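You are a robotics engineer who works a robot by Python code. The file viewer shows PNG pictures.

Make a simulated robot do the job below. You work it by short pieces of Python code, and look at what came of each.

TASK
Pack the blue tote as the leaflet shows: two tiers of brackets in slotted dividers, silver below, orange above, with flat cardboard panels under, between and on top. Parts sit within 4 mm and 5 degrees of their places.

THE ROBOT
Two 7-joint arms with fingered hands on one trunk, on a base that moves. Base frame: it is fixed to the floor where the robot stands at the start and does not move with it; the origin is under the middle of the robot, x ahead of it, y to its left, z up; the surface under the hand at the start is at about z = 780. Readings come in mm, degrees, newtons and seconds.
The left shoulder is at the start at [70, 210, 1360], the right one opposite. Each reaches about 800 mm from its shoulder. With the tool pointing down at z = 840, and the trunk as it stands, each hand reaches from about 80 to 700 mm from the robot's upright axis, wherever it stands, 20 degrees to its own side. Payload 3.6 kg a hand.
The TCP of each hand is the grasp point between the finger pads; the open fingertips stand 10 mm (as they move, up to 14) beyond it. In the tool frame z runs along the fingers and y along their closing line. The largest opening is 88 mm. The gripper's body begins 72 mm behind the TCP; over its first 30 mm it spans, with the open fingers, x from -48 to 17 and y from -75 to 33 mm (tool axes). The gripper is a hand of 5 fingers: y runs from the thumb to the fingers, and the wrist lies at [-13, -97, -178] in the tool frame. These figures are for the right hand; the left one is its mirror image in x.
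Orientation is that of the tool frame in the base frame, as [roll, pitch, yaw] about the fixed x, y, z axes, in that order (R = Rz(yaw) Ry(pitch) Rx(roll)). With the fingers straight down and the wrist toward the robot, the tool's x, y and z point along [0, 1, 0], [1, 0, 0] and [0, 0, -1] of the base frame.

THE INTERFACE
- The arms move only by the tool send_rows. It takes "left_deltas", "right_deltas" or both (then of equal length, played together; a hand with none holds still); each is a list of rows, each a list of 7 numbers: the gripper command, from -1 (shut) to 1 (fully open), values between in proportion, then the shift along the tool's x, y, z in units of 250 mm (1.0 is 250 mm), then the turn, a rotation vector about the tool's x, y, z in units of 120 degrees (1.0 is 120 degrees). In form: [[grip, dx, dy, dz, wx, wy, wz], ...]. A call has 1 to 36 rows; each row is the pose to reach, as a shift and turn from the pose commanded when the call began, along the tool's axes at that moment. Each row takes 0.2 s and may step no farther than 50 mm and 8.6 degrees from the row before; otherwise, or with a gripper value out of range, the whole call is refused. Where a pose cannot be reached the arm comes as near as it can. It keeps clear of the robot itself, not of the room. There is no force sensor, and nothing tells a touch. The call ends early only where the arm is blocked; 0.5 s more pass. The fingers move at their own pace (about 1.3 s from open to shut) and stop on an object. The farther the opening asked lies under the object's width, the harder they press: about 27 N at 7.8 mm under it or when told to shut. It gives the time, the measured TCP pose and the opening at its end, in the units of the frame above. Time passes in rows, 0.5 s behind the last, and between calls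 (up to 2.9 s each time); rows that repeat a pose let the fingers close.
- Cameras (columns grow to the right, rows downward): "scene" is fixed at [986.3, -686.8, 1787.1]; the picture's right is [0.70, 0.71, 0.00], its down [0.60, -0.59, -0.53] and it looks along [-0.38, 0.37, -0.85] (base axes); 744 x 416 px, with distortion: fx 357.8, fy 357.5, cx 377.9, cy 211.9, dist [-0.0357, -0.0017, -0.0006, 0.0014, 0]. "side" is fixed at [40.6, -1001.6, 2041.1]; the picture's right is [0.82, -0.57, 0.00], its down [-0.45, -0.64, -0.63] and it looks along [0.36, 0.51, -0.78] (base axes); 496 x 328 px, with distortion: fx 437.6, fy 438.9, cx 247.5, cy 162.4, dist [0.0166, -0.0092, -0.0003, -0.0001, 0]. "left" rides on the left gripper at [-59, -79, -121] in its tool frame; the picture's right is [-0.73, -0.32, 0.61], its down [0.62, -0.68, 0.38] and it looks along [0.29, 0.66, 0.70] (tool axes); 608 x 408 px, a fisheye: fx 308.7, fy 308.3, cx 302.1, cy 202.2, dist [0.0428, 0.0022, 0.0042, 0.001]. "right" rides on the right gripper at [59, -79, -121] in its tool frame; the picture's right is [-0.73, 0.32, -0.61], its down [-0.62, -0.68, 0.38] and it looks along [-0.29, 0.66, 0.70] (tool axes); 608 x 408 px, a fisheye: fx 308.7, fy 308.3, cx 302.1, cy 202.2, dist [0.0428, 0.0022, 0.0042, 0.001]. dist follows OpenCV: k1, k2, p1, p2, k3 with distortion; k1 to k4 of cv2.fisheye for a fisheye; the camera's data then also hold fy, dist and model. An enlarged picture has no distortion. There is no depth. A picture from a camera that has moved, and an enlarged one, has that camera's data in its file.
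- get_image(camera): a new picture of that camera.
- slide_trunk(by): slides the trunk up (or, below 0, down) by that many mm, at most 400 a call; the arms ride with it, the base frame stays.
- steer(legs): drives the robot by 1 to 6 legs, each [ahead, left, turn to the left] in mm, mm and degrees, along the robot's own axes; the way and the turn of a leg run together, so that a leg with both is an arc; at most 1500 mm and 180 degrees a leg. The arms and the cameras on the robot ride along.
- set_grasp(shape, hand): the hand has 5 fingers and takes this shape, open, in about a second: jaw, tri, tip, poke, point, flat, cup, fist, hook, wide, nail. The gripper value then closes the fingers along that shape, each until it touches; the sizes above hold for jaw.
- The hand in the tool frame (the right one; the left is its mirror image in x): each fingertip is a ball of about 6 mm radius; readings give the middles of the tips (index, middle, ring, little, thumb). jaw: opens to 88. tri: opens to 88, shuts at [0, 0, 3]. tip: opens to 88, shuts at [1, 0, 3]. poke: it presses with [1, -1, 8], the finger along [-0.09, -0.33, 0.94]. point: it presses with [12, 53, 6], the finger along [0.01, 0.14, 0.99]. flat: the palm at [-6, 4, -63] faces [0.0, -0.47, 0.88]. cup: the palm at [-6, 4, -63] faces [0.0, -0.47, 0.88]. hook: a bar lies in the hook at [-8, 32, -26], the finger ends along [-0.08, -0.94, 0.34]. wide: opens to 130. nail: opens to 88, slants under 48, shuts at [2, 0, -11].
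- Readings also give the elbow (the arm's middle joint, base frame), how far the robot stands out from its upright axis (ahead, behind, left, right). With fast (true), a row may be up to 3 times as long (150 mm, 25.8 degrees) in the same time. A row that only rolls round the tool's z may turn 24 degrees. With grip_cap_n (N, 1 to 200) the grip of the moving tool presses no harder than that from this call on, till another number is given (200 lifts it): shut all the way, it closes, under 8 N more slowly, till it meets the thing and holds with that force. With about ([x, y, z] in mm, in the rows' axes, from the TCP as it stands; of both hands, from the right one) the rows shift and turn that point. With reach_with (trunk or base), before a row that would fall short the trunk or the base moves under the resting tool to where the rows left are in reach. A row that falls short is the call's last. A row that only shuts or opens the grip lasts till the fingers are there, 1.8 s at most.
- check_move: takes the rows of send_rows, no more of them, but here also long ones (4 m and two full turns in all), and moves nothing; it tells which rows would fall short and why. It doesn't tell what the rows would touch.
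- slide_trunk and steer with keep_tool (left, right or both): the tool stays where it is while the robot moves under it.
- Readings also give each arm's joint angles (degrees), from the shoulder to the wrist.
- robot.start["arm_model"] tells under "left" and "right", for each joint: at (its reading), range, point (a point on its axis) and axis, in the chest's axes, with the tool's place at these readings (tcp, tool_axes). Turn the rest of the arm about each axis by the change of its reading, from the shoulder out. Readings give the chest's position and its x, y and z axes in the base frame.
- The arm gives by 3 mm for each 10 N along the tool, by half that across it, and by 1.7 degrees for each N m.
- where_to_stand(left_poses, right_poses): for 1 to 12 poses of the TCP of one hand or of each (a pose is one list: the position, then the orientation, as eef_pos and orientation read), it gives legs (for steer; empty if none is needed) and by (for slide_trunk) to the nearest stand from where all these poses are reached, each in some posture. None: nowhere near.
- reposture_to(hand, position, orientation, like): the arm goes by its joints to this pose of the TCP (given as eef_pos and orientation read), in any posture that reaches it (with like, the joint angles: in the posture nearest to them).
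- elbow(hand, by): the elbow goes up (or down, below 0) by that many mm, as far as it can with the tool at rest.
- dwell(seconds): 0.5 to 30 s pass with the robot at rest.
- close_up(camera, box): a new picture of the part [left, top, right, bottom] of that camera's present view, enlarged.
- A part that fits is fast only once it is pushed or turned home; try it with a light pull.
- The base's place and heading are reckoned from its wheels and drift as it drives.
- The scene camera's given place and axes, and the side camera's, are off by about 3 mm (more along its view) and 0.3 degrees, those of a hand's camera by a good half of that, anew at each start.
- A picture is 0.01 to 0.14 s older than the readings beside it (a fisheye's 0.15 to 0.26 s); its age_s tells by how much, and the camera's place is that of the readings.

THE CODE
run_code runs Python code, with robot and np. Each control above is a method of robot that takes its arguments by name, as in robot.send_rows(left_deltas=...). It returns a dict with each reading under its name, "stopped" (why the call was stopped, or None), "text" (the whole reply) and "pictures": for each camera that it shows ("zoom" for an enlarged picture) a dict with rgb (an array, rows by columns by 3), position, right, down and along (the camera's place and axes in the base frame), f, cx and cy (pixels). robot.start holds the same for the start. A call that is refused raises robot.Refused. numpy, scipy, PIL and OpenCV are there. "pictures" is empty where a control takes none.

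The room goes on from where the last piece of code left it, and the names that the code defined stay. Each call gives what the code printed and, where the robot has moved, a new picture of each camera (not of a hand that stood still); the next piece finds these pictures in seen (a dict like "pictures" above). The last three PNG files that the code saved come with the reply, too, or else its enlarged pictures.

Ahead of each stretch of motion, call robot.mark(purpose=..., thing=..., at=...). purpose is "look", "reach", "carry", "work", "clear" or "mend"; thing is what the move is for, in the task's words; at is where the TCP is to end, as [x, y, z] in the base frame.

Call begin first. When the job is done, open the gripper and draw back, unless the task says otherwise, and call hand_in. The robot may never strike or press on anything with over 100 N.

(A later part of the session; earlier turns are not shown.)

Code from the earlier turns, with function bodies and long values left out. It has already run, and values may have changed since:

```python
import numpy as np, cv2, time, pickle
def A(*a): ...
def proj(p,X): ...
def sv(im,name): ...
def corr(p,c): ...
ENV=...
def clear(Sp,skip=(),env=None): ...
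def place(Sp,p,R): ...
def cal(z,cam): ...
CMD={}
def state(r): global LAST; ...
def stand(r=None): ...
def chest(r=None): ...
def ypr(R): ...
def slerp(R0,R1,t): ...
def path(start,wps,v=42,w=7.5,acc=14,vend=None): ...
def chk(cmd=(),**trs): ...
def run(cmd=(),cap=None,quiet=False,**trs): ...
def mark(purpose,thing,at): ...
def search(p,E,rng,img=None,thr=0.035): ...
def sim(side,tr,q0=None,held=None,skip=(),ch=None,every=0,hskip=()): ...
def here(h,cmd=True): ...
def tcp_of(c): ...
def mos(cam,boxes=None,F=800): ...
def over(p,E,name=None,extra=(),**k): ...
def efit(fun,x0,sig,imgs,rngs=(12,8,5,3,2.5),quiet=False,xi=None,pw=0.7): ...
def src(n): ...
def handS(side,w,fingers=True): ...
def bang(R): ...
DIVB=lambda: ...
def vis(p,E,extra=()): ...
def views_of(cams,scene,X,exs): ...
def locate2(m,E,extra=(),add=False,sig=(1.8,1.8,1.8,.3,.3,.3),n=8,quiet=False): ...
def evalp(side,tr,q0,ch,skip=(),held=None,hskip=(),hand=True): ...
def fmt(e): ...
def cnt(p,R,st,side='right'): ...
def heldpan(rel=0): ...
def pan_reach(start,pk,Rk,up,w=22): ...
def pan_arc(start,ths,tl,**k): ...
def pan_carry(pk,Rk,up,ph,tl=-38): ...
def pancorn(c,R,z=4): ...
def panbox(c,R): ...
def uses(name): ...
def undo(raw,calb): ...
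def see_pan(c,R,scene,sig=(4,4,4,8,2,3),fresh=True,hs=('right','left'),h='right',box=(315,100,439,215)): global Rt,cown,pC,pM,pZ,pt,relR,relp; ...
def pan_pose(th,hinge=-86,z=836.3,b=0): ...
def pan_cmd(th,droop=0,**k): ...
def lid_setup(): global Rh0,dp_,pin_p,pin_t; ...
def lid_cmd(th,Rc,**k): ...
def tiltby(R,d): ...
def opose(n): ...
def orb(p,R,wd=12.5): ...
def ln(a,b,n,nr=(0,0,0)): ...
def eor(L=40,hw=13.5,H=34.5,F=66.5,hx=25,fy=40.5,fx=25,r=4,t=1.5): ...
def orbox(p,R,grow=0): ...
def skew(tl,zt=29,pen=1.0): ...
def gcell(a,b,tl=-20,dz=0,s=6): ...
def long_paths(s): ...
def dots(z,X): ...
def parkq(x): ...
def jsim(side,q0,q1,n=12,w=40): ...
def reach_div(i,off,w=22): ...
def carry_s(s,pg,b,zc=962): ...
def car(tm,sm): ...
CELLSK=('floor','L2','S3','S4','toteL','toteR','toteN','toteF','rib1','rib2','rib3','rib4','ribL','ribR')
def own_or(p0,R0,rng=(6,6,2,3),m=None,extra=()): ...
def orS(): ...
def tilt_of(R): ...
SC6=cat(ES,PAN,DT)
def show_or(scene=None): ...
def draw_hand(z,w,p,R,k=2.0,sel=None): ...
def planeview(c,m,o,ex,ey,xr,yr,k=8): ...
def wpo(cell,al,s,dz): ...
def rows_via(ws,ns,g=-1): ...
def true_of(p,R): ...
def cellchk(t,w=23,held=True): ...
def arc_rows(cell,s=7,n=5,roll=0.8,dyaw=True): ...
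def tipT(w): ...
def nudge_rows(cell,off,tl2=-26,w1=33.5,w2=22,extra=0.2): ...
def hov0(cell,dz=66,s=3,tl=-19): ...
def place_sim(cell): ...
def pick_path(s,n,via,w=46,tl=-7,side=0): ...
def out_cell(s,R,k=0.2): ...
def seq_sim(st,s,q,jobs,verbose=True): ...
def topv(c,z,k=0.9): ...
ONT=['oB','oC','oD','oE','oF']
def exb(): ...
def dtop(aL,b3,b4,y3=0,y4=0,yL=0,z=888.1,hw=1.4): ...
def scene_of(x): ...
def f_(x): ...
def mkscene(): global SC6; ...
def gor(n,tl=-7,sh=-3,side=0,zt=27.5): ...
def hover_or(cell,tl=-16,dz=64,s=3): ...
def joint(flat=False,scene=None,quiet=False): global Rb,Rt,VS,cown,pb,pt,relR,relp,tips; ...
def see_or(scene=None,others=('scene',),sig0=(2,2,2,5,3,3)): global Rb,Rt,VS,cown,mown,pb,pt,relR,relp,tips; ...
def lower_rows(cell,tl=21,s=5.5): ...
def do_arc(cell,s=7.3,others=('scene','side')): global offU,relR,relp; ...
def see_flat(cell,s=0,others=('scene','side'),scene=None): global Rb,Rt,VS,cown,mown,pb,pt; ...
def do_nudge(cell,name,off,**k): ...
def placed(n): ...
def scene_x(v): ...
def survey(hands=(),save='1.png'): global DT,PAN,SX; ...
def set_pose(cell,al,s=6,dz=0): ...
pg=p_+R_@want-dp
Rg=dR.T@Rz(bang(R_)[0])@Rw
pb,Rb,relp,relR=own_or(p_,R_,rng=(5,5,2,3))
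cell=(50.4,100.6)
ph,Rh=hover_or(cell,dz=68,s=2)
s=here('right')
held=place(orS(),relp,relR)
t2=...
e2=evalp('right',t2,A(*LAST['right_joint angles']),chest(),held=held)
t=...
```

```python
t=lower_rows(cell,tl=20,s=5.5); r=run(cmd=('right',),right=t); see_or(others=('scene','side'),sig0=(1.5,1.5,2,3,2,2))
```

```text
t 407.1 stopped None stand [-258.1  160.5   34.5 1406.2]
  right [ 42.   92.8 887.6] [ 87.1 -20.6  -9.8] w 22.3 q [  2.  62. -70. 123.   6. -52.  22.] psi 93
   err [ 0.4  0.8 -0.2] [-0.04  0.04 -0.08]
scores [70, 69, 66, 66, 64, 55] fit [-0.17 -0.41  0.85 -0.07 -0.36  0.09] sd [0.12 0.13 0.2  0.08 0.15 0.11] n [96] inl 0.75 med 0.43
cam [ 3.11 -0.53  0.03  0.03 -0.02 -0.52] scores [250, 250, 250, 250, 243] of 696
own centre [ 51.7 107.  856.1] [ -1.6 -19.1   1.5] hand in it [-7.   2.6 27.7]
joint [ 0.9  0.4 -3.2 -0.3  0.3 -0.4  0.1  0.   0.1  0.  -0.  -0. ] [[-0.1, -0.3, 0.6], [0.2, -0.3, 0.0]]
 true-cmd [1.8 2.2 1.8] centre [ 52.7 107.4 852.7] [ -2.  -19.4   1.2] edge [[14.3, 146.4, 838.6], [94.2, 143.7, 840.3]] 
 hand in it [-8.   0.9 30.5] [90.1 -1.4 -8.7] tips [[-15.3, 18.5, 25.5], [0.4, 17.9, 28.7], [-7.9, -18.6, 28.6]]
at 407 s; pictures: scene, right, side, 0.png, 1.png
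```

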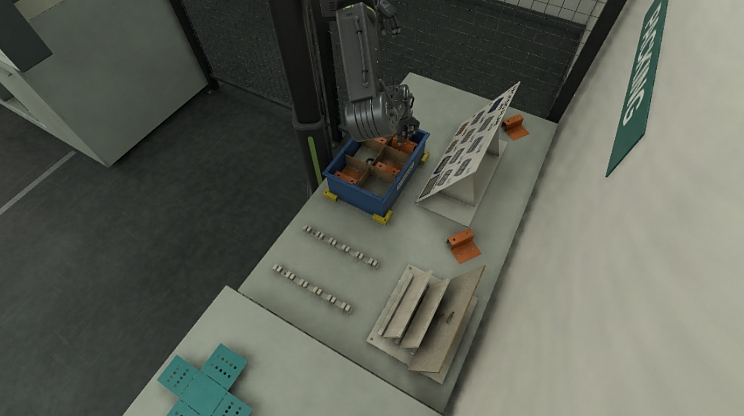

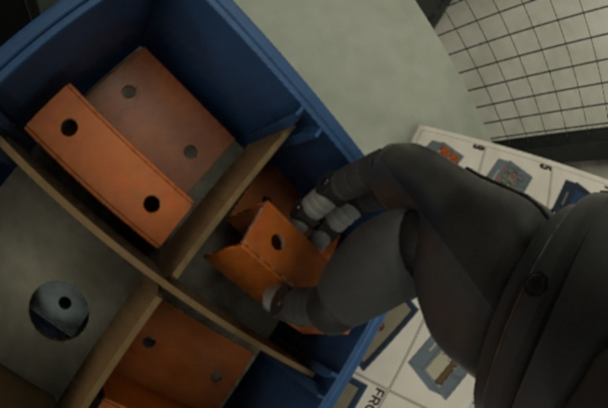

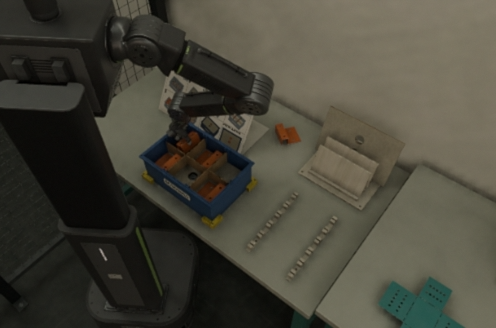

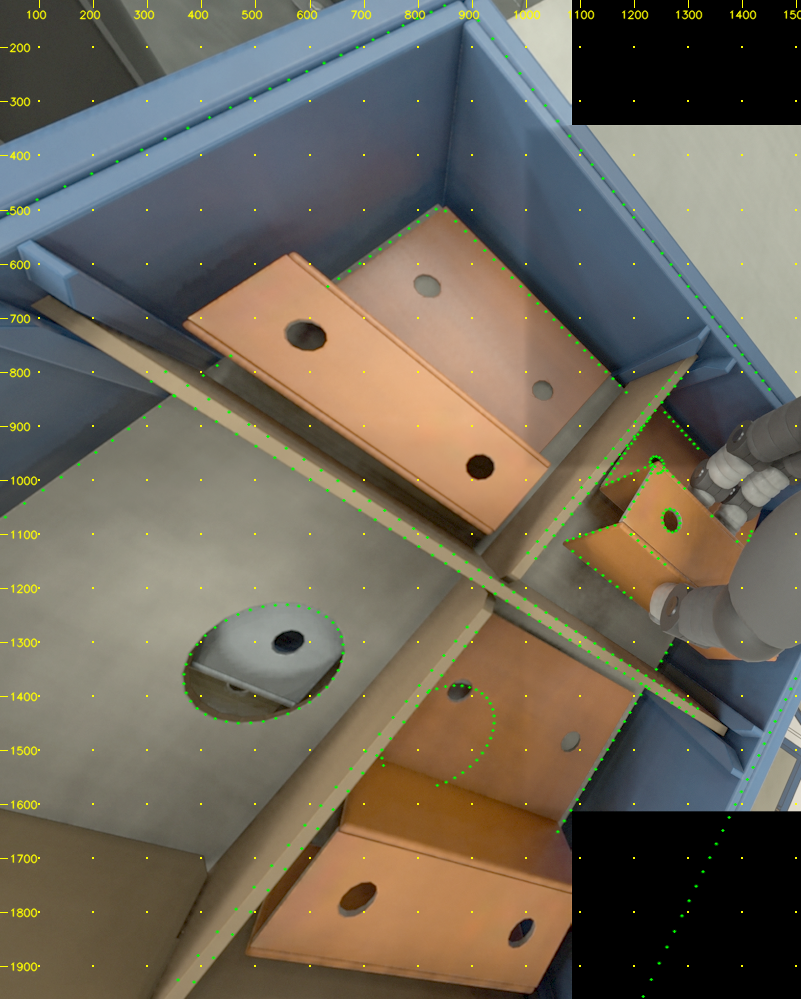

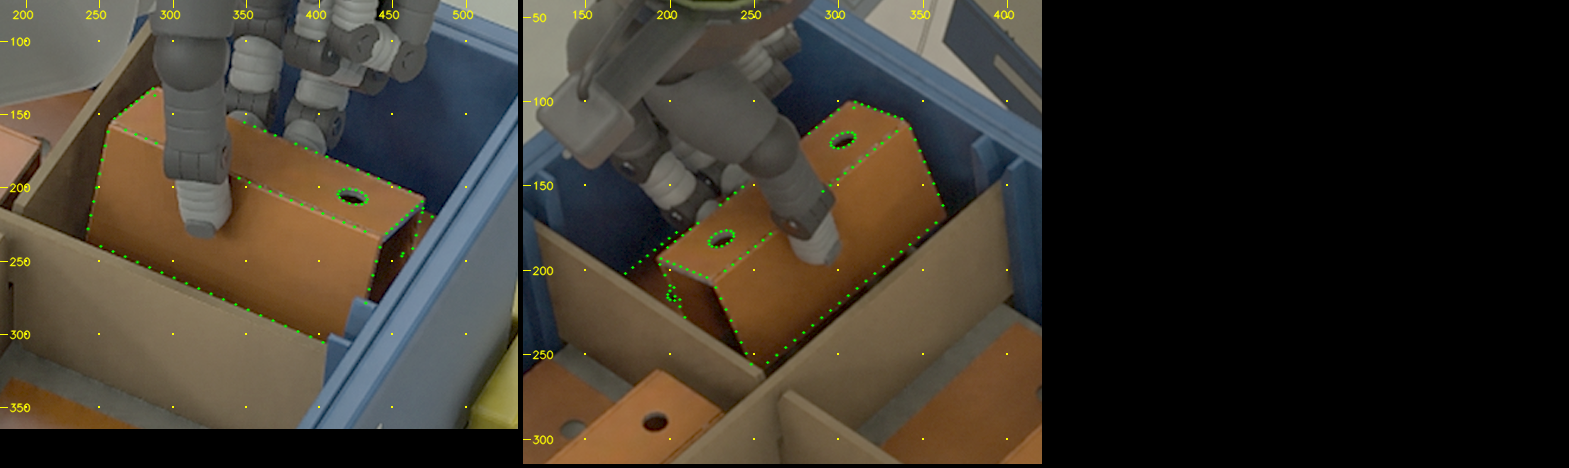

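```python
t=arc_rows(cell,7.0); print([x[0].round(1).tolist() for x in t],ypr(t[-1][1]).round(1)); cellchk(t,25,False)
e={k:v for k,v in ENV.items() if k in CELLSK}; cl=[clear(place(handS('right',25),*true_of(p,R)),env=e)[0] for p,R,g in t]; assert min(cl)>-1
do_arc(cell,s=7.0)
```

```text
[[40.6, 93.7, 886.8], [40.6, 89.0, 879.5], [40.6, 85.3, 873.8], [40.6, 82.3, 868.2], [40.6, 80.6, 864.3], [40.6, 79.8, 862.6]] [ 89.6 -20.6  -8.6]
hand [(0.3, 'toteL'), (5.0, 'toteL'), (8.6, 'toteL'), (7.6, 'S3'), (5.8, 'S3'), (5.1, 'S3')]
[[40.6, 93.7, 886.8], [40.6, 89.0, 879.5], [40.6, 85.3, 873.8], [40.6, 82.3, 868.2], [40.6, 80.6, 864.3], [40.6, 79.8, 862.6]] [ 89.6 -20.6  -8.6]
hand [(0.3, 'toteL'), (5.0, 'toteL'), (8.6, 'toteL'), (7.6, 'S3'), (5.8, 'S3'), (5.1, 'S3')]
right 6 rows arm (121.5, 'S3')@5 self (173.2, 'chest')@0 hand (9.7, 'floor')@5 held - short 0.0 psi [93, 95, 97, 98, 99, 100] end [  2.  61. -71. 117.   7. -45.  19.]
t 408.6 stopped None stand [-258.1  160.5   34.5 1405.6]
  right [ 39.7  84.  863.8] [ 89.6 -20.2  -8.5] w 22.3 q [  3.  62. -73. 118.   5. -46.  21.] psi 101
   err [-0.9  4.1  1.3] [ 0.38  0.05 -0.08]
scores [63, 63, 63, 63, 54, 46] fit [-0.72 -0.55  1.01 -0.42  0.45 -0.29] sd [0.16 0.1  0.23 0.09 0.2  0.16] n [75] inl 0.91 med 0.29
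cam [-1.13 -1.72 -0.04 -0.12  0.24 -0.32] scores [185, 183, 181, 173, 160] of 693
own centre [ 47.5 102.1 839.3] [-1.5 -0.7  0.4] hand in it [-7.3  4.1 23. ]
joint [-0.   0.2 -0.5 -0.   0.2 -0.1 -0.  -0.1  0.1  0.   0.  -0. ] [[0.1, -0.1, 0.4], [0.1, -0.2, 0.1]]
 true-cmd [-1.2  0.9 -0.1] centre [ 47.5 102.3 838.7] [-1.6 -0.7  0.2] edge [[8.7, 143.4, 838.1], [88.7, 141.1, 838.4]] 
 hand in it [-7.4  4.  23.5] [ 91.4 -19.9  -8.8] tips [[-14.5, 18.0, 13.8], [0.7, 19.0, 16.6], [-6.9, -17.5, 28.5]]
at 409 s; pictures: scene, right, side, 0.png, 1.png
```

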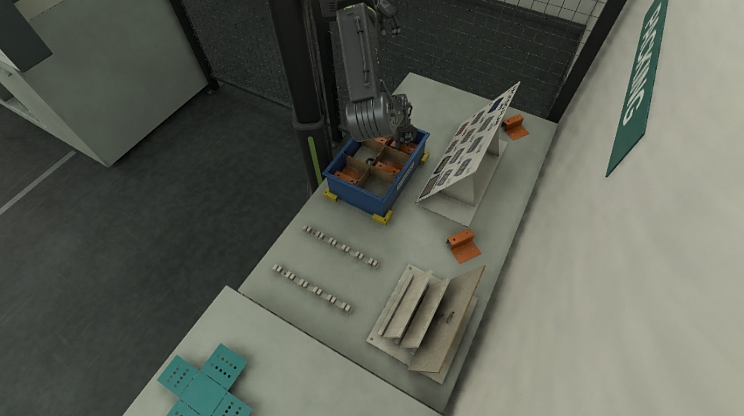

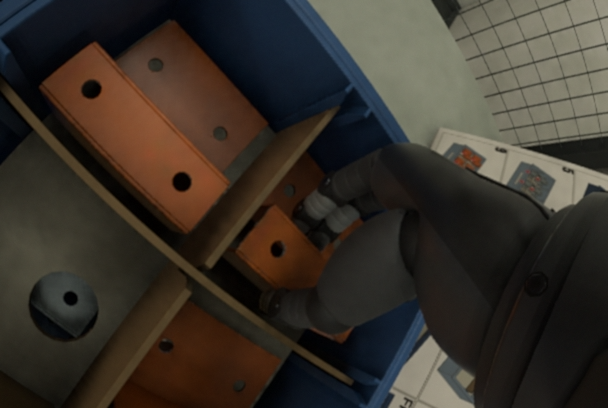

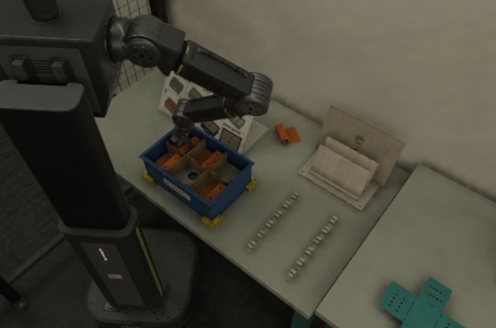

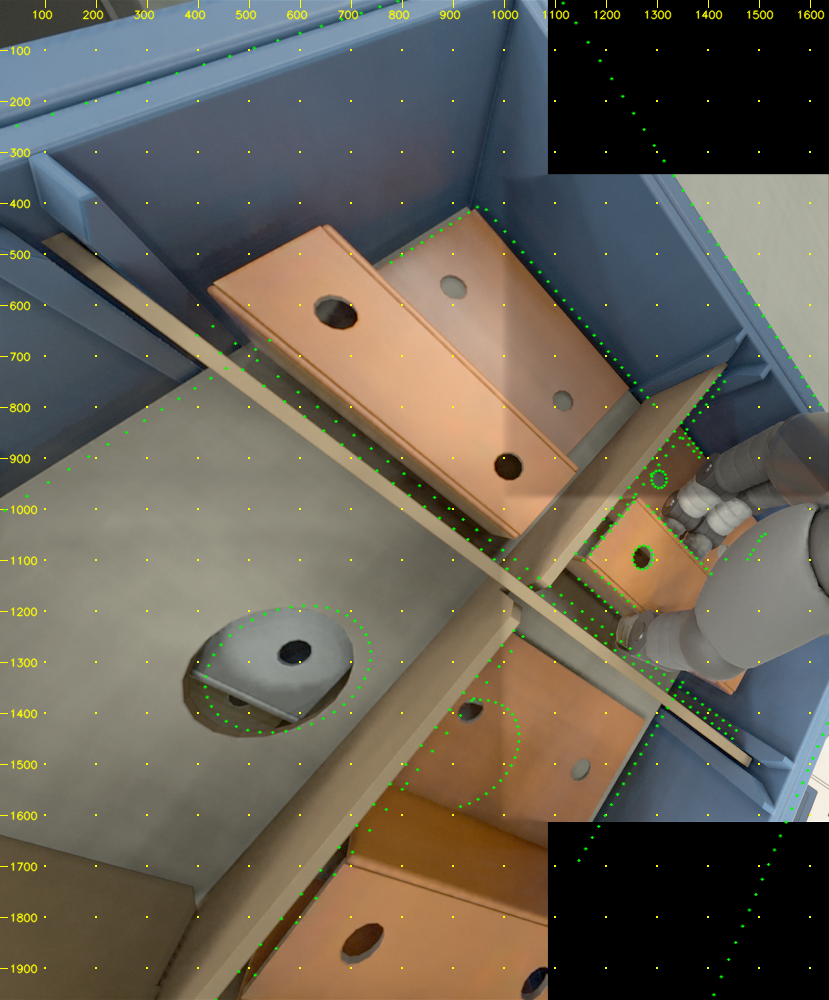

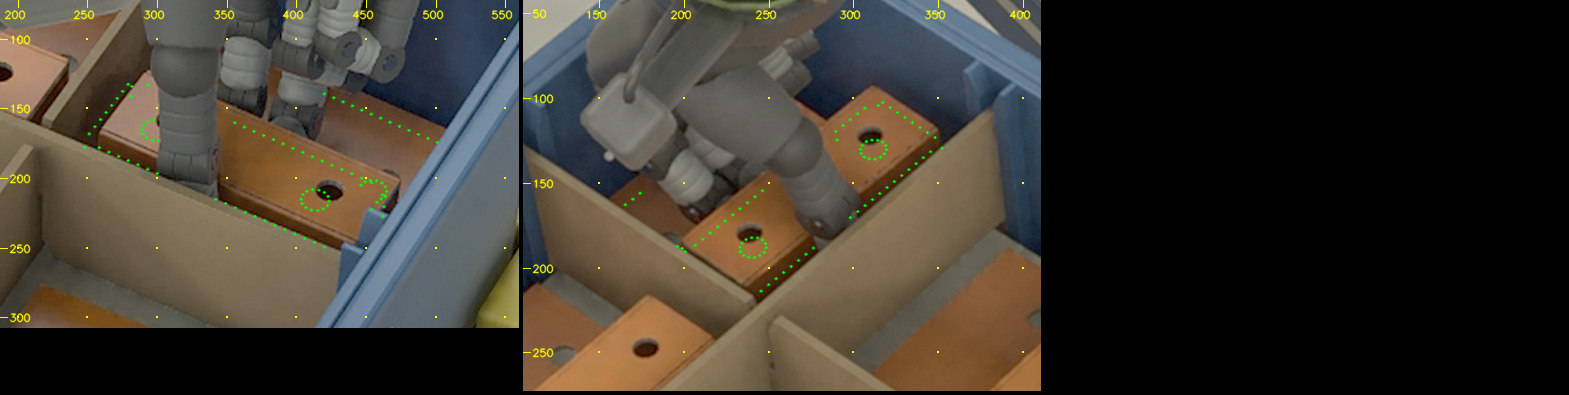

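```python
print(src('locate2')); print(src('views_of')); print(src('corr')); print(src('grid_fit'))
mown=mos('right'); exs=DIVB()+orbox(pb+A(3,4,1),Rb,3)+exb()
c1=locate2(mown,SC6,extra=exs,sig=(4,4,3,.35,.35,.35),n=30); p1,R1=tcp_of(c1); print('true-cmd',(p1-CMD['right'][0]).round(1),ypr(R1).round(1))
sv(over(c1,SC6[vis(c1,SC6,exs)],w=1000,mg=10,gamma=0.55),'0.png')
```

```text
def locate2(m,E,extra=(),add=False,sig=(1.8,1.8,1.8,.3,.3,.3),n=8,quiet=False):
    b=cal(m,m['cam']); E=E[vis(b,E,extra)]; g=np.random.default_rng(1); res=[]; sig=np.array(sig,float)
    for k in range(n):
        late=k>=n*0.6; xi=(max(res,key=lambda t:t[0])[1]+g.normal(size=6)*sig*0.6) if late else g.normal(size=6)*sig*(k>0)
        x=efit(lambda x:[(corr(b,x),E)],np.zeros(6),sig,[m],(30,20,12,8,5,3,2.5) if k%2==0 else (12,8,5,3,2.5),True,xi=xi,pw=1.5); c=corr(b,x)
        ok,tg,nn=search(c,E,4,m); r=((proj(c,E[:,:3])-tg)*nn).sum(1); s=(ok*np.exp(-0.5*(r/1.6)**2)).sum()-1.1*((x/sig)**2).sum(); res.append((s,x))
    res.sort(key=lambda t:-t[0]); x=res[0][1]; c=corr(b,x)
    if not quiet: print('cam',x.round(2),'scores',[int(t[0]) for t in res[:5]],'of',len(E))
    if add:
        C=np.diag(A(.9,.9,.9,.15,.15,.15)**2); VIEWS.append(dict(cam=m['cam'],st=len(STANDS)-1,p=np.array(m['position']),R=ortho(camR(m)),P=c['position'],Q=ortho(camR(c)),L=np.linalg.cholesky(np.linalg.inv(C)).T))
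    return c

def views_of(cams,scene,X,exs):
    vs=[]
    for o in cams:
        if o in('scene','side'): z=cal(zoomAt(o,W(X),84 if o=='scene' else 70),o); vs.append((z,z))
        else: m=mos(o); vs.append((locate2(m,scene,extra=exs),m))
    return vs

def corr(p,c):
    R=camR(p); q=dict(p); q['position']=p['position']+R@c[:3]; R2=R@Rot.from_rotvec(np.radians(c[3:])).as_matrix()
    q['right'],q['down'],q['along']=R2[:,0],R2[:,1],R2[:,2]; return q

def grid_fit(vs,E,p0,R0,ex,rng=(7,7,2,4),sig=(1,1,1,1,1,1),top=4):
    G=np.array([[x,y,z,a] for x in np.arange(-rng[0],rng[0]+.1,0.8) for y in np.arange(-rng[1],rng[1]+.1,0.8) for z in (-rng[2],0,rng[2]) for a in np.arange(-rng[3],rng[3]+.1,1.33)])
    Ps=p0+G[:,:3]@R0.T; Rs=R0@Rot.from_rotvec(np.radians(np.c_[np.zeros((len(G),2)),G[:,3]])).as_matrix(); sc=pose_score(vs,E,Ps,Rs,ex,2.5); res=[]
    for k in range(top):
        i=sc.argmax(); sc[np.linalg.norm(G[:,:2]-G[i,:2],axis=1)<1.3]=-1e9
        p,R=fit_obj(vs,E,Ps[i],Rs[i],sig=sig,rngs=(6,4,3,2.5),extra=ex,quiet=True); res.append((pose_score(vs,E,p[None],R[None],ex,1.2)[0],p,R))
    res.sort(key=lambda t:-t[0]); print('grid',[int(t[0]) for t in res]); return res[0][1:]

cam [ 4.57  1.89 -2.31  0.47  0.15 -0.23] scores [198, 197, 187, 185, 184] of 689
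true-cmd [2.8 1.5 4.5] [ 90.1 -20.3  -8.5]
at 409 s; pictures: 0.png
```

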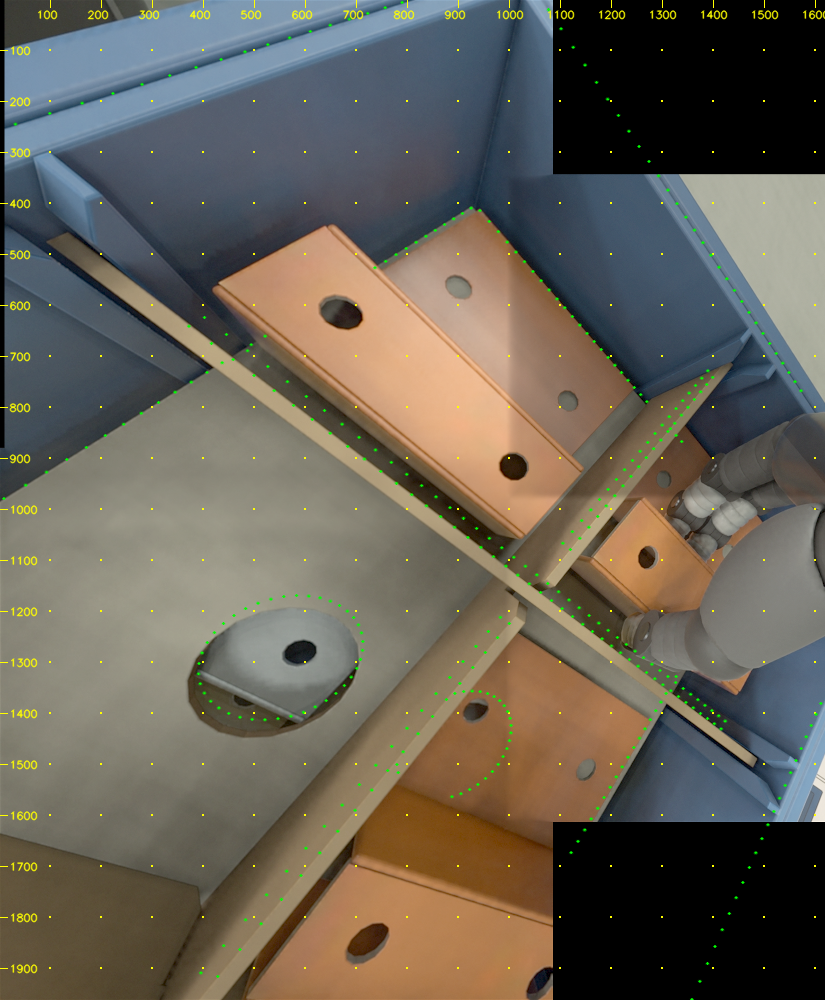

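```python
def locate3(m,E,offs,extra=(),sig=(1.5,1.5,1.5,.35,.35,.35),n=6):
    b0=cal(m,m['cam']); res=[]; sig=np.array(sig,float); g=np.random.default_rng(1)
    for o in offs:
        b=dict(b0); b['position']=b0['position']+A(*o); E_=E[vis(b,E,extra)]
        for k in range(n):
            x=efit(lambda x:[(corr(b,x),E_)],np.zeros(6),sig,[m],(20,12,8,5,3,2.5) if k%2==0 else (12,8,5,3,2.5),True,xi=g.normal(size=6)*sig*(k>0),pw=1.5); c=corr(b,x)
            ok,tg,nn=search(c,E_,4,m); r=((proj(c,E_[:,:3])-tg)*nn).sum(1); res.append(((ok*np.exp(-0.5*(r/1.6)**2)).sum()-1.1*((x/sig)**2).sum(),c,o))
    res.sort(key=lambda t:-t[0]); print('scores',[(int(t[0]),t[2]) for t in res[:5]]); return res[0][1]
c1=locate3(mown,SC6,[(1,5.5,1.5),(1,6.5,0),(2,4,0),(0,8,1)],exs); p1,R1=tcp_of(c1); print('true-cmd',(p1-CMD['right'][0]).round(1),ypr(R1).round(1))
sv(over(c1,SC6[vis(c1,SC6,exs)],w=1000,mg=10,gamma=0.55),'0.png')
```

```text
scores [(203, (1, 5.5, 1.5)), (201, (1, 5.5, 1.5)), (201, (2, 4, 0)), (194, (2, 4, 0)), (194, (2, 4, 0))]
true-cmd [0.8 4.7 2.3] [ 90.1 -20.3  -8.9]
at 409 s; pictures: 0.png
```

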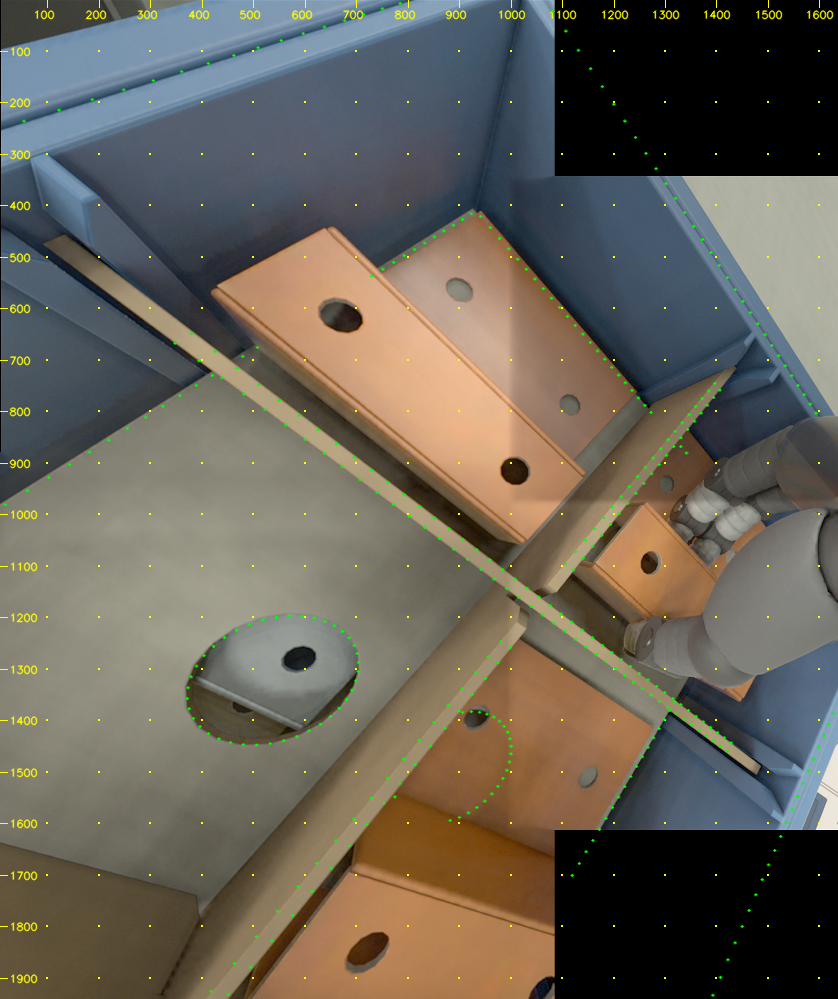

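```python
cown=c1; pt,Rt=tcp_of(cown); pb,Rb=pt+Rt@relp,Rt@relR; print((pb+Rb@A(0,26,0)).round(1),bang(Rb).round(1))
exs=DIVB()+orbox(pb,Rb,1)+exb(); VS=[(cown,mown)]+views_of(('scene','side'),SC6,pb+A(0,20,10),exs); joint(); show_or()
```

```text
[ 49.4 106.2 841.2] [-1.3 -0.4  0.1]
joint [ 0.3  0.3 -1.1  0.4  0.1 -0.2 -0.1  0.1  0.   0.   0.1  0. ] [[-0.0, -0.2, 0.7], [0.0, -0.2, 0.2]]
 true-cmd [0.8 4.7 2.3] centre [ 49.8 106.5 840.4] [-1.5  0.1 -0. ] edge [[10.8, 147.6, 840.4], [90.8, 145.5, 840.4]] 
 hand in it [-7.7  3.8 24.5] [ 91.6 -20.3  -8.9] tips [[-14.8, 17.7, 14.7], [0.3, 18.8, 17.6], [-7.1, -17.6, 29.6]]
at 409 s; pictures: 0.png, 1.png
```

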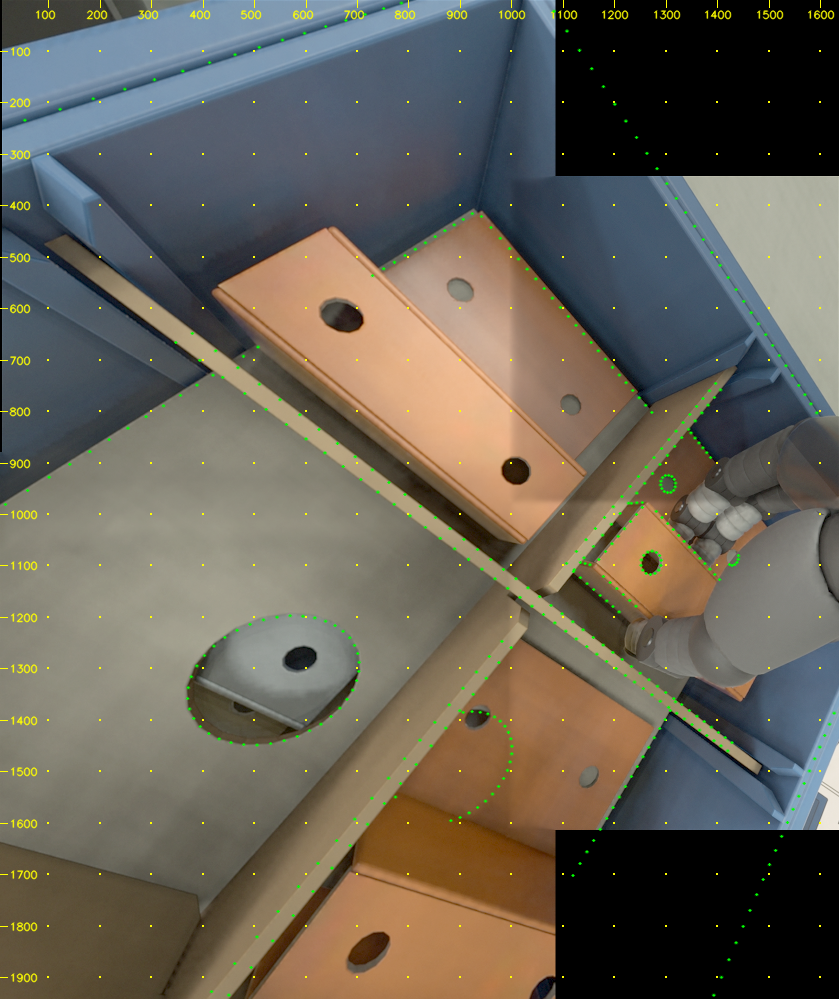

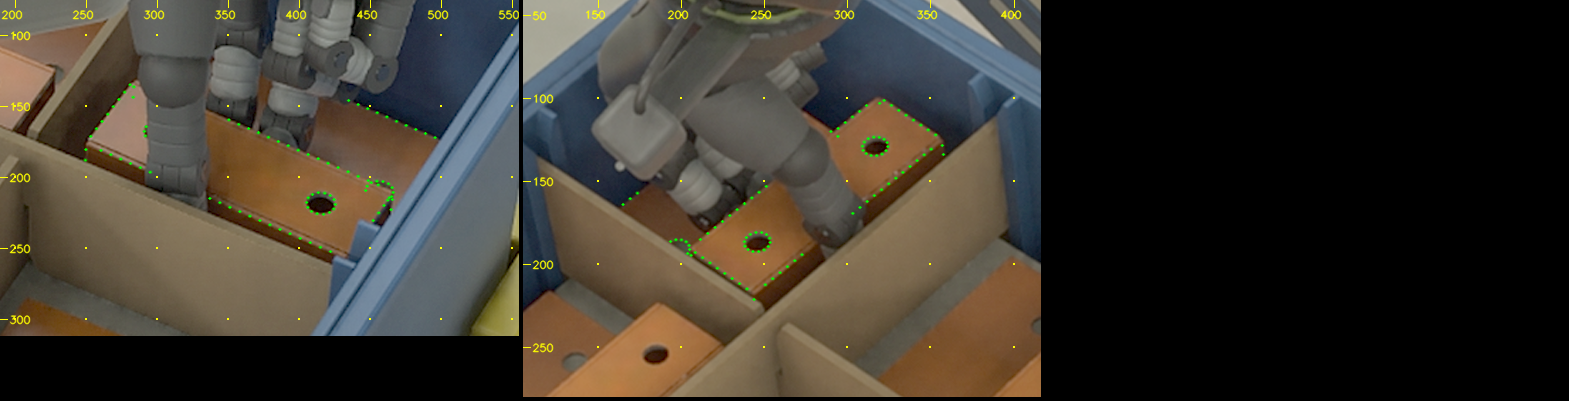

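```python
off=A(1.6,2.0,-0.3); t=nudge_rows(cell,off,extra=0); e={k:v for k,v in ENV.items() if k in CELLSK}
for p,R,g in t: w=(g+1)*44; print(p.round(1),round(w,1),ypr(R).round(1),'thumb',(p+off+R@tipT(w)[0]).round(1),'fing',(p+off+R@tipT(w)[1]).round(1),clear(place(handS('right',w),p+off,R),env=e))
print(CMD['right'][0]); sim('right',t)
```

```text
s0 5.9 bias 0.3 fingers [ 42.3 104.4 864.7] [ 42.3  94.9 868.9]
[ 40.2  82.1 865.9] 27.9 [ 89.6 -20.6  -8.6] thumb [ 42.1  63.1 870.1] fing [ 42.4 101.7 855.4] (5.8, 'S3')
[ 40.2  84.  865.9] 33.5 [ 89.6 -20.6  -8.6] thumb [ 42.1  62.3 871.1] fing [ 42.4 106.2 854.4] (5.0, 'S3')
[ 40.5  83.7 871.7] 33.5 [ 89.5 -23.4  -4.2] thumb [ 42.1  62.3 878.1] fing [ 42.5 105.3 859.2] (5.0, 'S3')
[ 40.7  83.3 874.5] 33.5 [ 89.6 -26.3   0.4] thumb [ 42.1  62.3 882. ] fing [ 42.4 104.3 861.1] (5.0, 'S3')
[ 40.7  83.3 878. ] 33.5 [ 89.6 -26.3   0.4] thumb [ 42.1  62.3 885.5] fing [ 42.4 104.3 864.6] (5.0, 'S3')
[ 40.7  83.  879.4] 28.0 [ 89.6 -26.3   0.4] thumb [ 42.1  64.4 885.6] fing [ 42.4 101.5 867.1] (7.1, 'S3')
[ 40.7  82.3 879.8] 22.0 [ 89.6 -26.3   0.4] thumb [ 42.1  66.5 884.7] fing [ 42.4  98.2 868.8] (9.2, 'S3')
[ 40.7  80.  879.8] 22.0 [ 89.6 -26.3   0.4] thumb [ 42.1  64.2 884.7] fing [ 42.4  95.8 868.8] (6.8, 'S3')
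[ 40.7  79.  879.8] 22.0 [ 89.6 -26.3   0.4] thumb [ 42.1  63.2 884.7] fing [ 42.4  94.9 868.8] (5.9, 'S3')
[ 40.62  79.83 862.56]
right 9 rows arm (124.8, 'S3')@0 self (185.3, 'chest')@6 hand (3.0, 'S3')@1 held - short 0.1 psi [100, 99, 97, 95, 95, 96, 96, 97, 97] end [ 10.  63. -74. 119.  26. -51.  14.]
at 409 s; pictures: none, as the robot has not moved
```

```python
def nudge2(cell,name,off,extra=0,go=True):
    t=nudge_rows(cell,off,extra=extra); c=pb+Rb@A(0,26,0); p,R,g=t[-1]; da=c[0]-(p+off+R@tipT((g+1)*44)[1])[0]
    t=[(p+A(da*k,0,0),R,g) for (p,R,g),k in zip(t,(0,0,0.35,0.7,1,1,1,1,1))]; e={k:v for k,v in ENV.items() if k in CELLSK}; cl=[]
    for p,R,g in t: w=(g+1)*44; cl.append(clear(place(handS('right',w),p+off,R),env=e)); print(p.round(1),round(w,1),'thumb',(p+off+R@tipT(w)[0]).round(1),'fing',(p+off+R@tipT(w)[1]).round(1),cl[-1])
    sim('right',t); x=chk(right=t); assert 'every row is in reach' in x['text'] and min(c_[0] for c_ in cl)>1
    if go: mark('work',name+', nudged to the middle of its cell',t[-1][0]); r=run(cmd=('right',),right=t); see_flat(cell)
nudge2(cell,'fourth orange bracket',off)
```

```text
s0 5.9 bias 0.3 fingers [ 42.3 104.4 864.7] [ 42.3  94.9 868.9]
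[ 40.2  82.1 865.9] 27.9 thumb [ 42.1  63.1 870.1] fing [ 42.4 101.7 855.4] (5.8, 'S3')
[ 40.2  84.  865.9] 33.5 thumb [ 42.1  62.3 871.1] fing [ 42.4 106.2 854.4] (5.0, 'S3')
[ 43.1  83.7 871.7] 33.5 thumb [ 44.7  62.3 878.1] fing [ 45.1 105.3 859.2] (5.0, 'S3')
[ 45.9  83.3 874.5] 33.5 thumb [ 47.3  62.3 882. ] fing [ 47.6 104.3 861.1] (5.0, 'S3')
[ 48.1  83.3 878. ] 33.5 thumb [ 49.5  62.3 885.5] fing [ 49.8 104.3 864.6] (5.0, 'S3')
[ 48.1  83.  879.4] 28.0 thumb [ 49.5  64.4 885.6] fing [ 49.8 101.5 867.1] (7.0, 'toteF')
[ 48.1  82.3 879.8] 22.0 thumb [ 49.5  66.5 884.7] fing [ 49.8  98.2 868.8] (7.2, 'toteF')
[ 48.1  80.  879.8] 22.0 thumb [ 49.5  64.2 884.7] fing [ 49.8  95.8 868.8] (6.8, 'S3')
[ 48.1  79.  879.8] 22.0 thumb [ 49.5  63.2 884.7] fing [ 49.8  94.9 868.8] (5.9, 'S3')
right 9 rows arm (124.8, 'S3')@0 self (189.3, 'chest')@6 hand (3.0, 'S3')@1 held - short 0.1 psi [100, 99, 97, 96, 96, 96, 97, 97, 98] end [ 11.  63. -74. 118.  27. -50.  13.]
check(9 rows): every row is in reach
t 411.5 stopped None stand [-258.1  160.5   34.5 1404.1]
  right [ 47.9  79.2 879.8] [ 89.7 -26.2   0.6] w 21.8 q [ 11.  63. -74. 119.  27. -50.  13.] psi 98
   err [-0.2  0.2  0.1] [ 0.11  0.18 -0.01]
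cam [ 1.74  1.2   1.73  0.89  0.03 -0.38] scores [268, 268, 267, 254, 198] of 704
grid [82, 68, 61, 59]
  view right centre [ 50.1 101.2 841.2] [-1.1  0.6  0.1]
grid [64, 62, 62, 61]
  view scene centre [ 50.4 101.4 839.8] [-1.5 -0.   0. ]
grid [75, 74, 74, 74]
  view side centre [ 50.4 100.6 840.2] [-1.7  0.1  0.1]
joint [ 0.  -0.4  0.4  0.  -0.1  0.3  0.1  0.1  0.   0.  -0.   0. ] [[0.0, -0.1, 0.6], [-0.1, -0.2, 0.2]]
 true-cmd [ 1.4  2.6 -1.2] centre [ 50.2 100.8 840.3] [-1.3  0.   0.1] edge [[11.2, 141.7, 840.3], [91.1, 139.9, 840.4]] 
 hand in it [-0.2  6.9 38.3] [ 91.8 -25.8   0.9] tips [[-8.0, 20.3, 28.3], [6.7, 21.0, 28.0], [0.1, -10.3, 43.0]]
OFF [-0.2  0.2] [-1.3  0.   0.1]
at 412 s; pictures: scene, right, side, 0.png, 1.png
```

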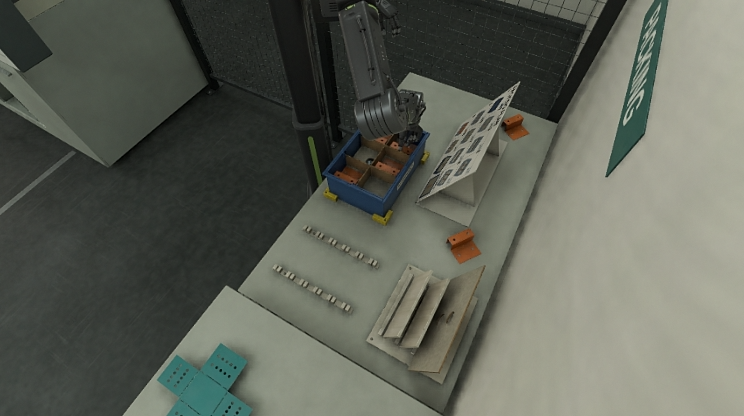

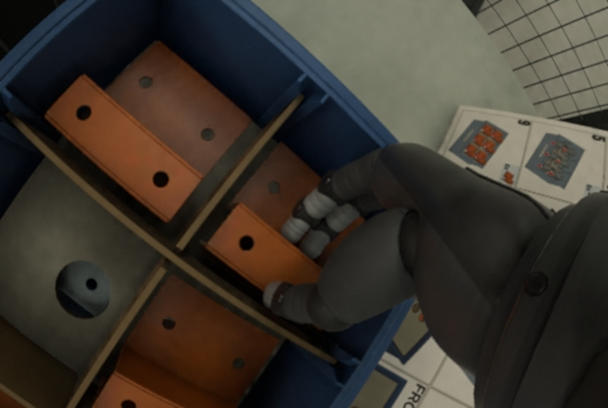

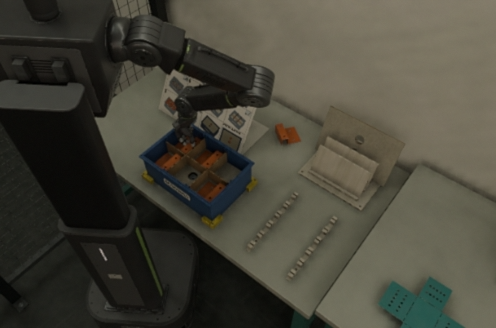

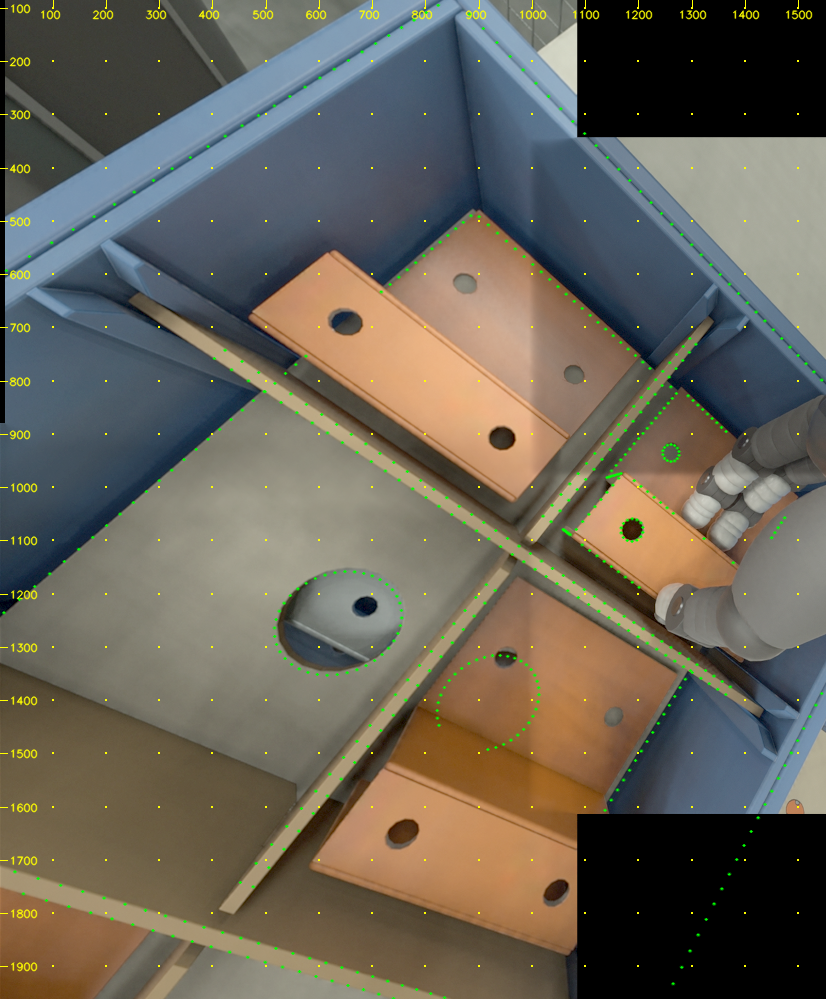

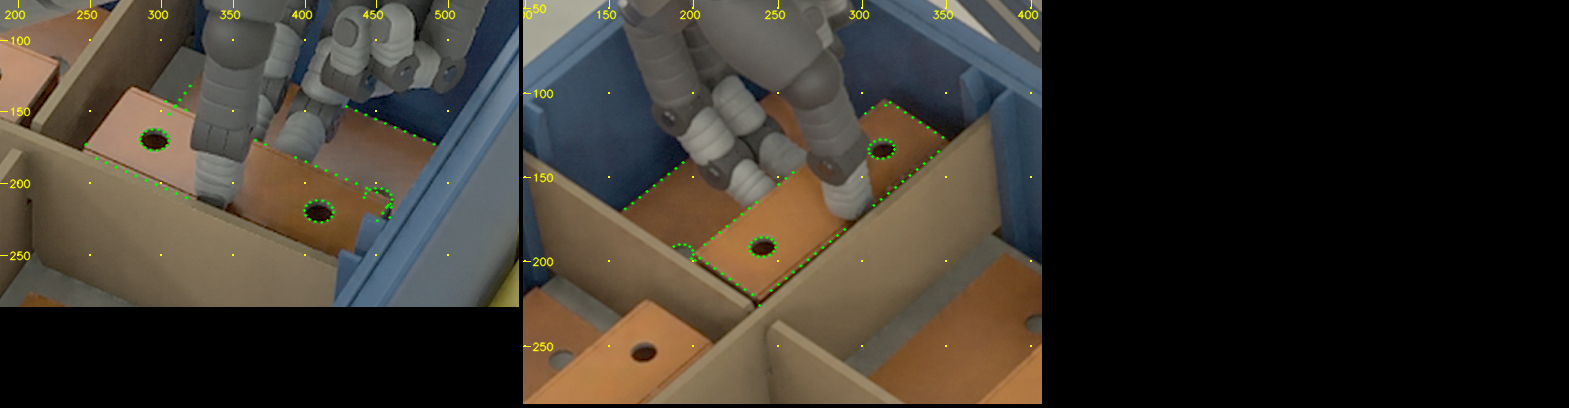

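```python
placed('oE')
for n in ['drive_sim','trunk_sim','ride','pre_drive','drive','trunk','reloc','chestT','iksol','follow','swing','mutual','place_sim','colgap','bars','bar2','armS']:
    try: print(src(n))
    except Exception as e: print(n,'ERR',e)
for k,v in ENV.items(): print(k,np.round(v[0],0),np.round(v[1],0))
print(stand(),LAST['right_joint angles'],LAST['left_joint angles'])
```

```text
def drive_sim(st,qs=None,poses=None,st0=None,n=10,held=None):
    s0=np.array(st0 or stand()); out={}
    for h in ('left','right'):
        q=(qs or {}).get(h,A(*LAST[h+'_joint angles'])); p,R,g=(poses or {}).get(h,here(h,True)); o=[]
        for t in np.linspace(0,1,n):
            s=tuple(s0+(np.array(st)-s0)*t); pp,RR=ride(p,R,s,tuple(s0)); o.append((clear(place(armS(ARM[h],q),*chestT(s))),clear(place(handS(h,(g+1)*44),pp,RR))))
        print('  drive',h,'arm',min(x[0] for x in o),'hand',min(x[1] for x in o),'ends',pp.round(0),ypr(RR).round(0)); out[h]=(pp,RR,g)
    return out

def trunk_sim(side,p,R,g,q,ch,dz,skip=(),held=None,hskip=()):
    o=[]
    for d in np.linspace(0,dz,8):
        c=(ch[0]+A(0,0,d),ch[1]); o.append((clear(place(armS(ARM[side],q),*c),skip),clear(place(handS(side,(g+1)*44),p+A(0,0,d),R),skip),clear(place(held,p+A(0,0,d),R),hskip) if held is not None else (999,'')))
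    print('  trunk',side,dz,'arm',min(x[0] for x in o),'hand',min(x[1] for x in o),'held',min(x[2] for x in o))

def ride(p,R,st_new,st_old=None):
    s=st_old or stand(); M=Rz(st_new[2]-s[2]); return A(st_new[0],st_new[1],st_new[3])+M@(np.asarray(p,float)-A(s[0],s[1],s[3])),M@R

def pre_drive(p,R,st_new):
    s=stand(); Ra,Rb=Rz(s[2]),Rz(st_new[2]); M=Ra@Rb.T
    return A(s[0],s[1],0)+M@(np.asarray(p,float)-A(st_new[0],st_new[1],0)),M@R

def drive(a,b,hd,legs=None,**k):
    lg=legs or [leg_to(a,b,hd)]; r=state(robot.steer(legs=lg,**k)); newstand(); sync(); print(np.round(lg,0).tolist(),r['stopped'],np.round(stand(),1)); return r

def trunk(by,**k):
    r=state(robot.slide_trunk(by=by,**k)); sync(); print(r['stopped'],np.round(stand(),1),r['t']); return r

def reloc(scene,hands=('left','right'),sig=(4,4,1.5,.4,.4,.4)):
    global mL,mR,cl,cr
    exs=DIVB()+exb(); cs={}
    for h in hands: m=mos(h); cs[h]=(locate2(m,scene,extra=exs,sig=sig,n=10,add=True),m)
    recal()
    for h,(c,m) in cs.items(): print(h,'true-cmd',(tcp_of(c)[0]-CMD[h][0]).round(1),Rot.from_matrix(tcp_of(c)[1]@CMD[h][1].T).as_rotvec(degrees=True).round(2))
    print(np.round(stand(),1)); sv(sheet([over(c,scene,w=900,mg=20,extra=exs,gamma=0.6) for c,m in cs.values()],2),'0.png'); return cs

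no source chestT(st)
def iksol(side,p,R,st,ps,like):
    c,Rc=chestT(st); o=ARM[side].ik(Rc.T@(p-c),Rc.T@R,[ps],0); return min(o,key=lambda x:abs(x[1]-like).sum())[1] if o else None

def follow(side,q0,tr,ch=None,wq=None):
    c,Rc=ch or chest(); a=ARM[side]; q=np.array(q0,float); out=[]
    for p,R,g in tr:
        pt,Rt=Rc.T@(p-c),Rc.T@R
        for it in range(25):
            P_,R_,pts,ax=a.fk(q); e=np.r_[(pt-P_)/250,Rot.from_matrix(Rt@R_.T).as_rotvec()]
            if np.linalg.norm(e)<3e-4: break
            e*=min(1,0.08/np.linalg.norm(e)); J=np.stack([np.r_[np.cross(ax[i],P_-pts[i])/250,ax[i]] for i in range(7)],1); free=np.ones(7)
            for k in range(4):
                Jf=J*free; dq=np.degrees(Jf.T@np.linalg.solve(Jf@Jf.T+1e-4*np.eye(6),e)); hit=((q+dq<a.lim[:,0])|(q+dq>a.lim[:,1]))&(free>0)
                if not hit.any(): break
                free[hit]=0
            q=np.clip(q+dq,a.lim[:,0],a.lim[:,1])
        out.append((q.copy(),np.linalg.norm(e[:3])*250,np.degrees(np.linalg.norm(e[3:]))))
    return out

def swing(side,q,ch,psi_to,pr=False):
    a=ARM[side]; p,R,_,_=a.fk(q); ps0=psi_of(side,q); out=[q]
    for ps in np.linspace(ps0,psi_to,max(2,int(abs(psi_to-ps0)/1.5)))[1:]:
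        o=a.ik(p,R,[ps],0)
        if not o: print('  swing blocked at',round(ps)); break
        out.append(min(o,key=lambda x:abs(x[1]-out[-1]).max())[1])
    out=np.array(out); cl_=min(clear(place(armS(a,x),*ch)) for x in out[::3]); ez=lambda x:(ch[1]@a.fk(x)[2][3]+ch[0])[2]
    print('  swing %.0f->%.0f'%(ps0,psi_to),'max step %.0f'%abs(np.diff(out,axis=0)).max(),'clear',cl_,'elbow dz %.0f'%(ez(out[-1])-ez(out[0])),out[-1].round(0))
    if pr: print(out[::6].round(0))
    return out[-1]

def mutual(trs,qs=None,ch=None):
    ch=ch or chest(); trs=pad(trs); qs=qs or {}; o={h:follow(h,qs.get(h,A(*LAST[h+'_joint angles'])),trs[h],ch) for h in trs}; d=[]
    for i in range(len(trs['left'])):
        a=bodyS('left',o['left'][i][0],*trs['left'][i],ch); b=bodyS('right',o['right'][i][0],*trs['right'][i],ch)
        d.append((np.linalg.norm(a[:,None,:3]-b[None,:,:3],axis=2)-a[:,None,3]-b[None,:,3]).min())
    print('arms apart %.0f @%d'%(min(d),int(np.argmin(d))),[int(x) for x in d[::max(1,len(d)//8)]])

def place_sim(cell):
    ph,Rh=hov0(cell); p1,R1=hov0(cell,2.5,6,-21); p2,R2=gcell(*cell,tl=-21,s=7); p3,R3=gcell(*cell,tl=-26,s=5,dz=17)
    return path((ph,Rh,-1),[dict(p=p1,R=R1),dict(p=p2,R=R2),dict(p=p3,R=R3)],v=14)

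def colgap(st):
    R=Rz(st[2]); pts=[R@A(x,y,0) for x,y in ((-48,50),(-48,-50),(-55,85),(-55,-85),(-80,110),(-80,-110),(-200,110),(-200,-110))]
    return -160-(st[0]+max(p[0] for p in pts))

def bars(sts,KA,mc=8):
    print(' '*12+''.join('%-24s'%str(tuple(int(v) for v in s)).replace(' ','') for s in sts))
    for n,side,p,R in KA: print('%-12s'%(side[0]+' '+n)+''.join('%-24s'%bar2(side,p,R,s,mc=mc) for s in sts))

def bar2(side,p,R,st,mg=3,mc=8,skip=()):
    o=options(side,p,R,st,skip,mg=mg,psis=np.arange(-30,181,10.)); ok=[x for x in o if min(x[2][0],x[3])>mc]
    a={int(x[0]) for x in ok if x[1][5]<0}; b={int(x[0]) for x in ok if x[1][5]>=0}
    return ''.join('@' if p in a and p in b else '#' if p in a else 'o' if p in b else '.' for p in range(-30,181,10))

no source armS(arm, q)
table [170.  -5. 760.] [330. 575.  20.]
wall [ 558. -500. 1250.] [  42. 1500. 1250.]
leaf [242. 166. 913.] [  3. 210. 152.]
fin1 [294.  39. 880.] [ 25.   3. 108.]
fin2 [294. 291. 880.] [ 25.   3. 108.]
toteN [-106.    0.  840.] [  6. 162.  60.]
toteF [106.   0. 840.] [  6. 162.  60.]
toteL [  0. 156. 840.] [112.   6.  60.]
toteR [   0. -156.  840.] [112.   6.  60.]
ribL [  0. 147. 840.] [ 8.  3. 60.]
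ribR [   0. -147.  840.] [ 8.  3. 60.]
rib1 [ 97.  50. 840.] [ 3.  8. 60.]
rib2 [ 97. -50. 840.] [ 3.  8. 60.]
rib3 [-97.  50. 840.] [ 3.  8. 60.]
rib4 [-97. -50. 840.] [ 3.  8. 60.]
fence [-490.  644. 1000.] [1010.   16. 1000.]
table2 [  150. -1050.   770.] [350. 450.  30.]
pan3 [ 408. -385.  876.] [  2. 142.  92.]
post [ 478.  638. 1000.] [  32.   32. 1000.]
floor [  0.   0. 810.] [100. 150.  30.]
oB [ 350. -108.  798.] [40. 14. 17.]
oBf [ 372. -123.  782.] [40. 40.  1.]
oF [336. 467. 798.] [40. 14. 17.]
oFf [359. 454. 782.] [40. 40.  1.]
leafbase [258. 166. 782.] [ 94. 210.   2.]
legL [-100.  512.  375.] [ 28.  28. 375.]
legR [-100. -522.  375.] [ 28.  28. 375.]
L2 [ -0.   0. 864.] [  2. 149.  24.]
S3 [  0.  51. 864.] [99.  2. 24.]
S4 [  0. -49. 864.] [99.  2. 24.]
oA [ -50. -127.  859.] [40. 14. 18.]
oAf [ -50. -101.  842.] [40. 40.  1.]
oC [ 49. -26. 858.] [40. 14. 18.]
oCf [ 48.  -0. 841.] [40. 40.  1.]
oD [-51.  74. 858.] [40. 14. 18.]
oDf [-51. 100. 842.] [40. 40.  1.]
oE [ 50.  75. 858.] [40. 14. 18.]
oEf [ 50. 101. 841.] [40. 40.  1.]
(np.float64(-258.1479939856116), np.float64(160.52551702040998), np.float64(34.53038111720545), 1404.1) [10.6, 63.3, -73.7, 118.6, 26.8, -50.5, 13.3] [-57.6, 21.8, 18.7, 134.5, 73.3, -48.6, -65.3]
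at 412 s; pictures: none, as the robot has not moved
```

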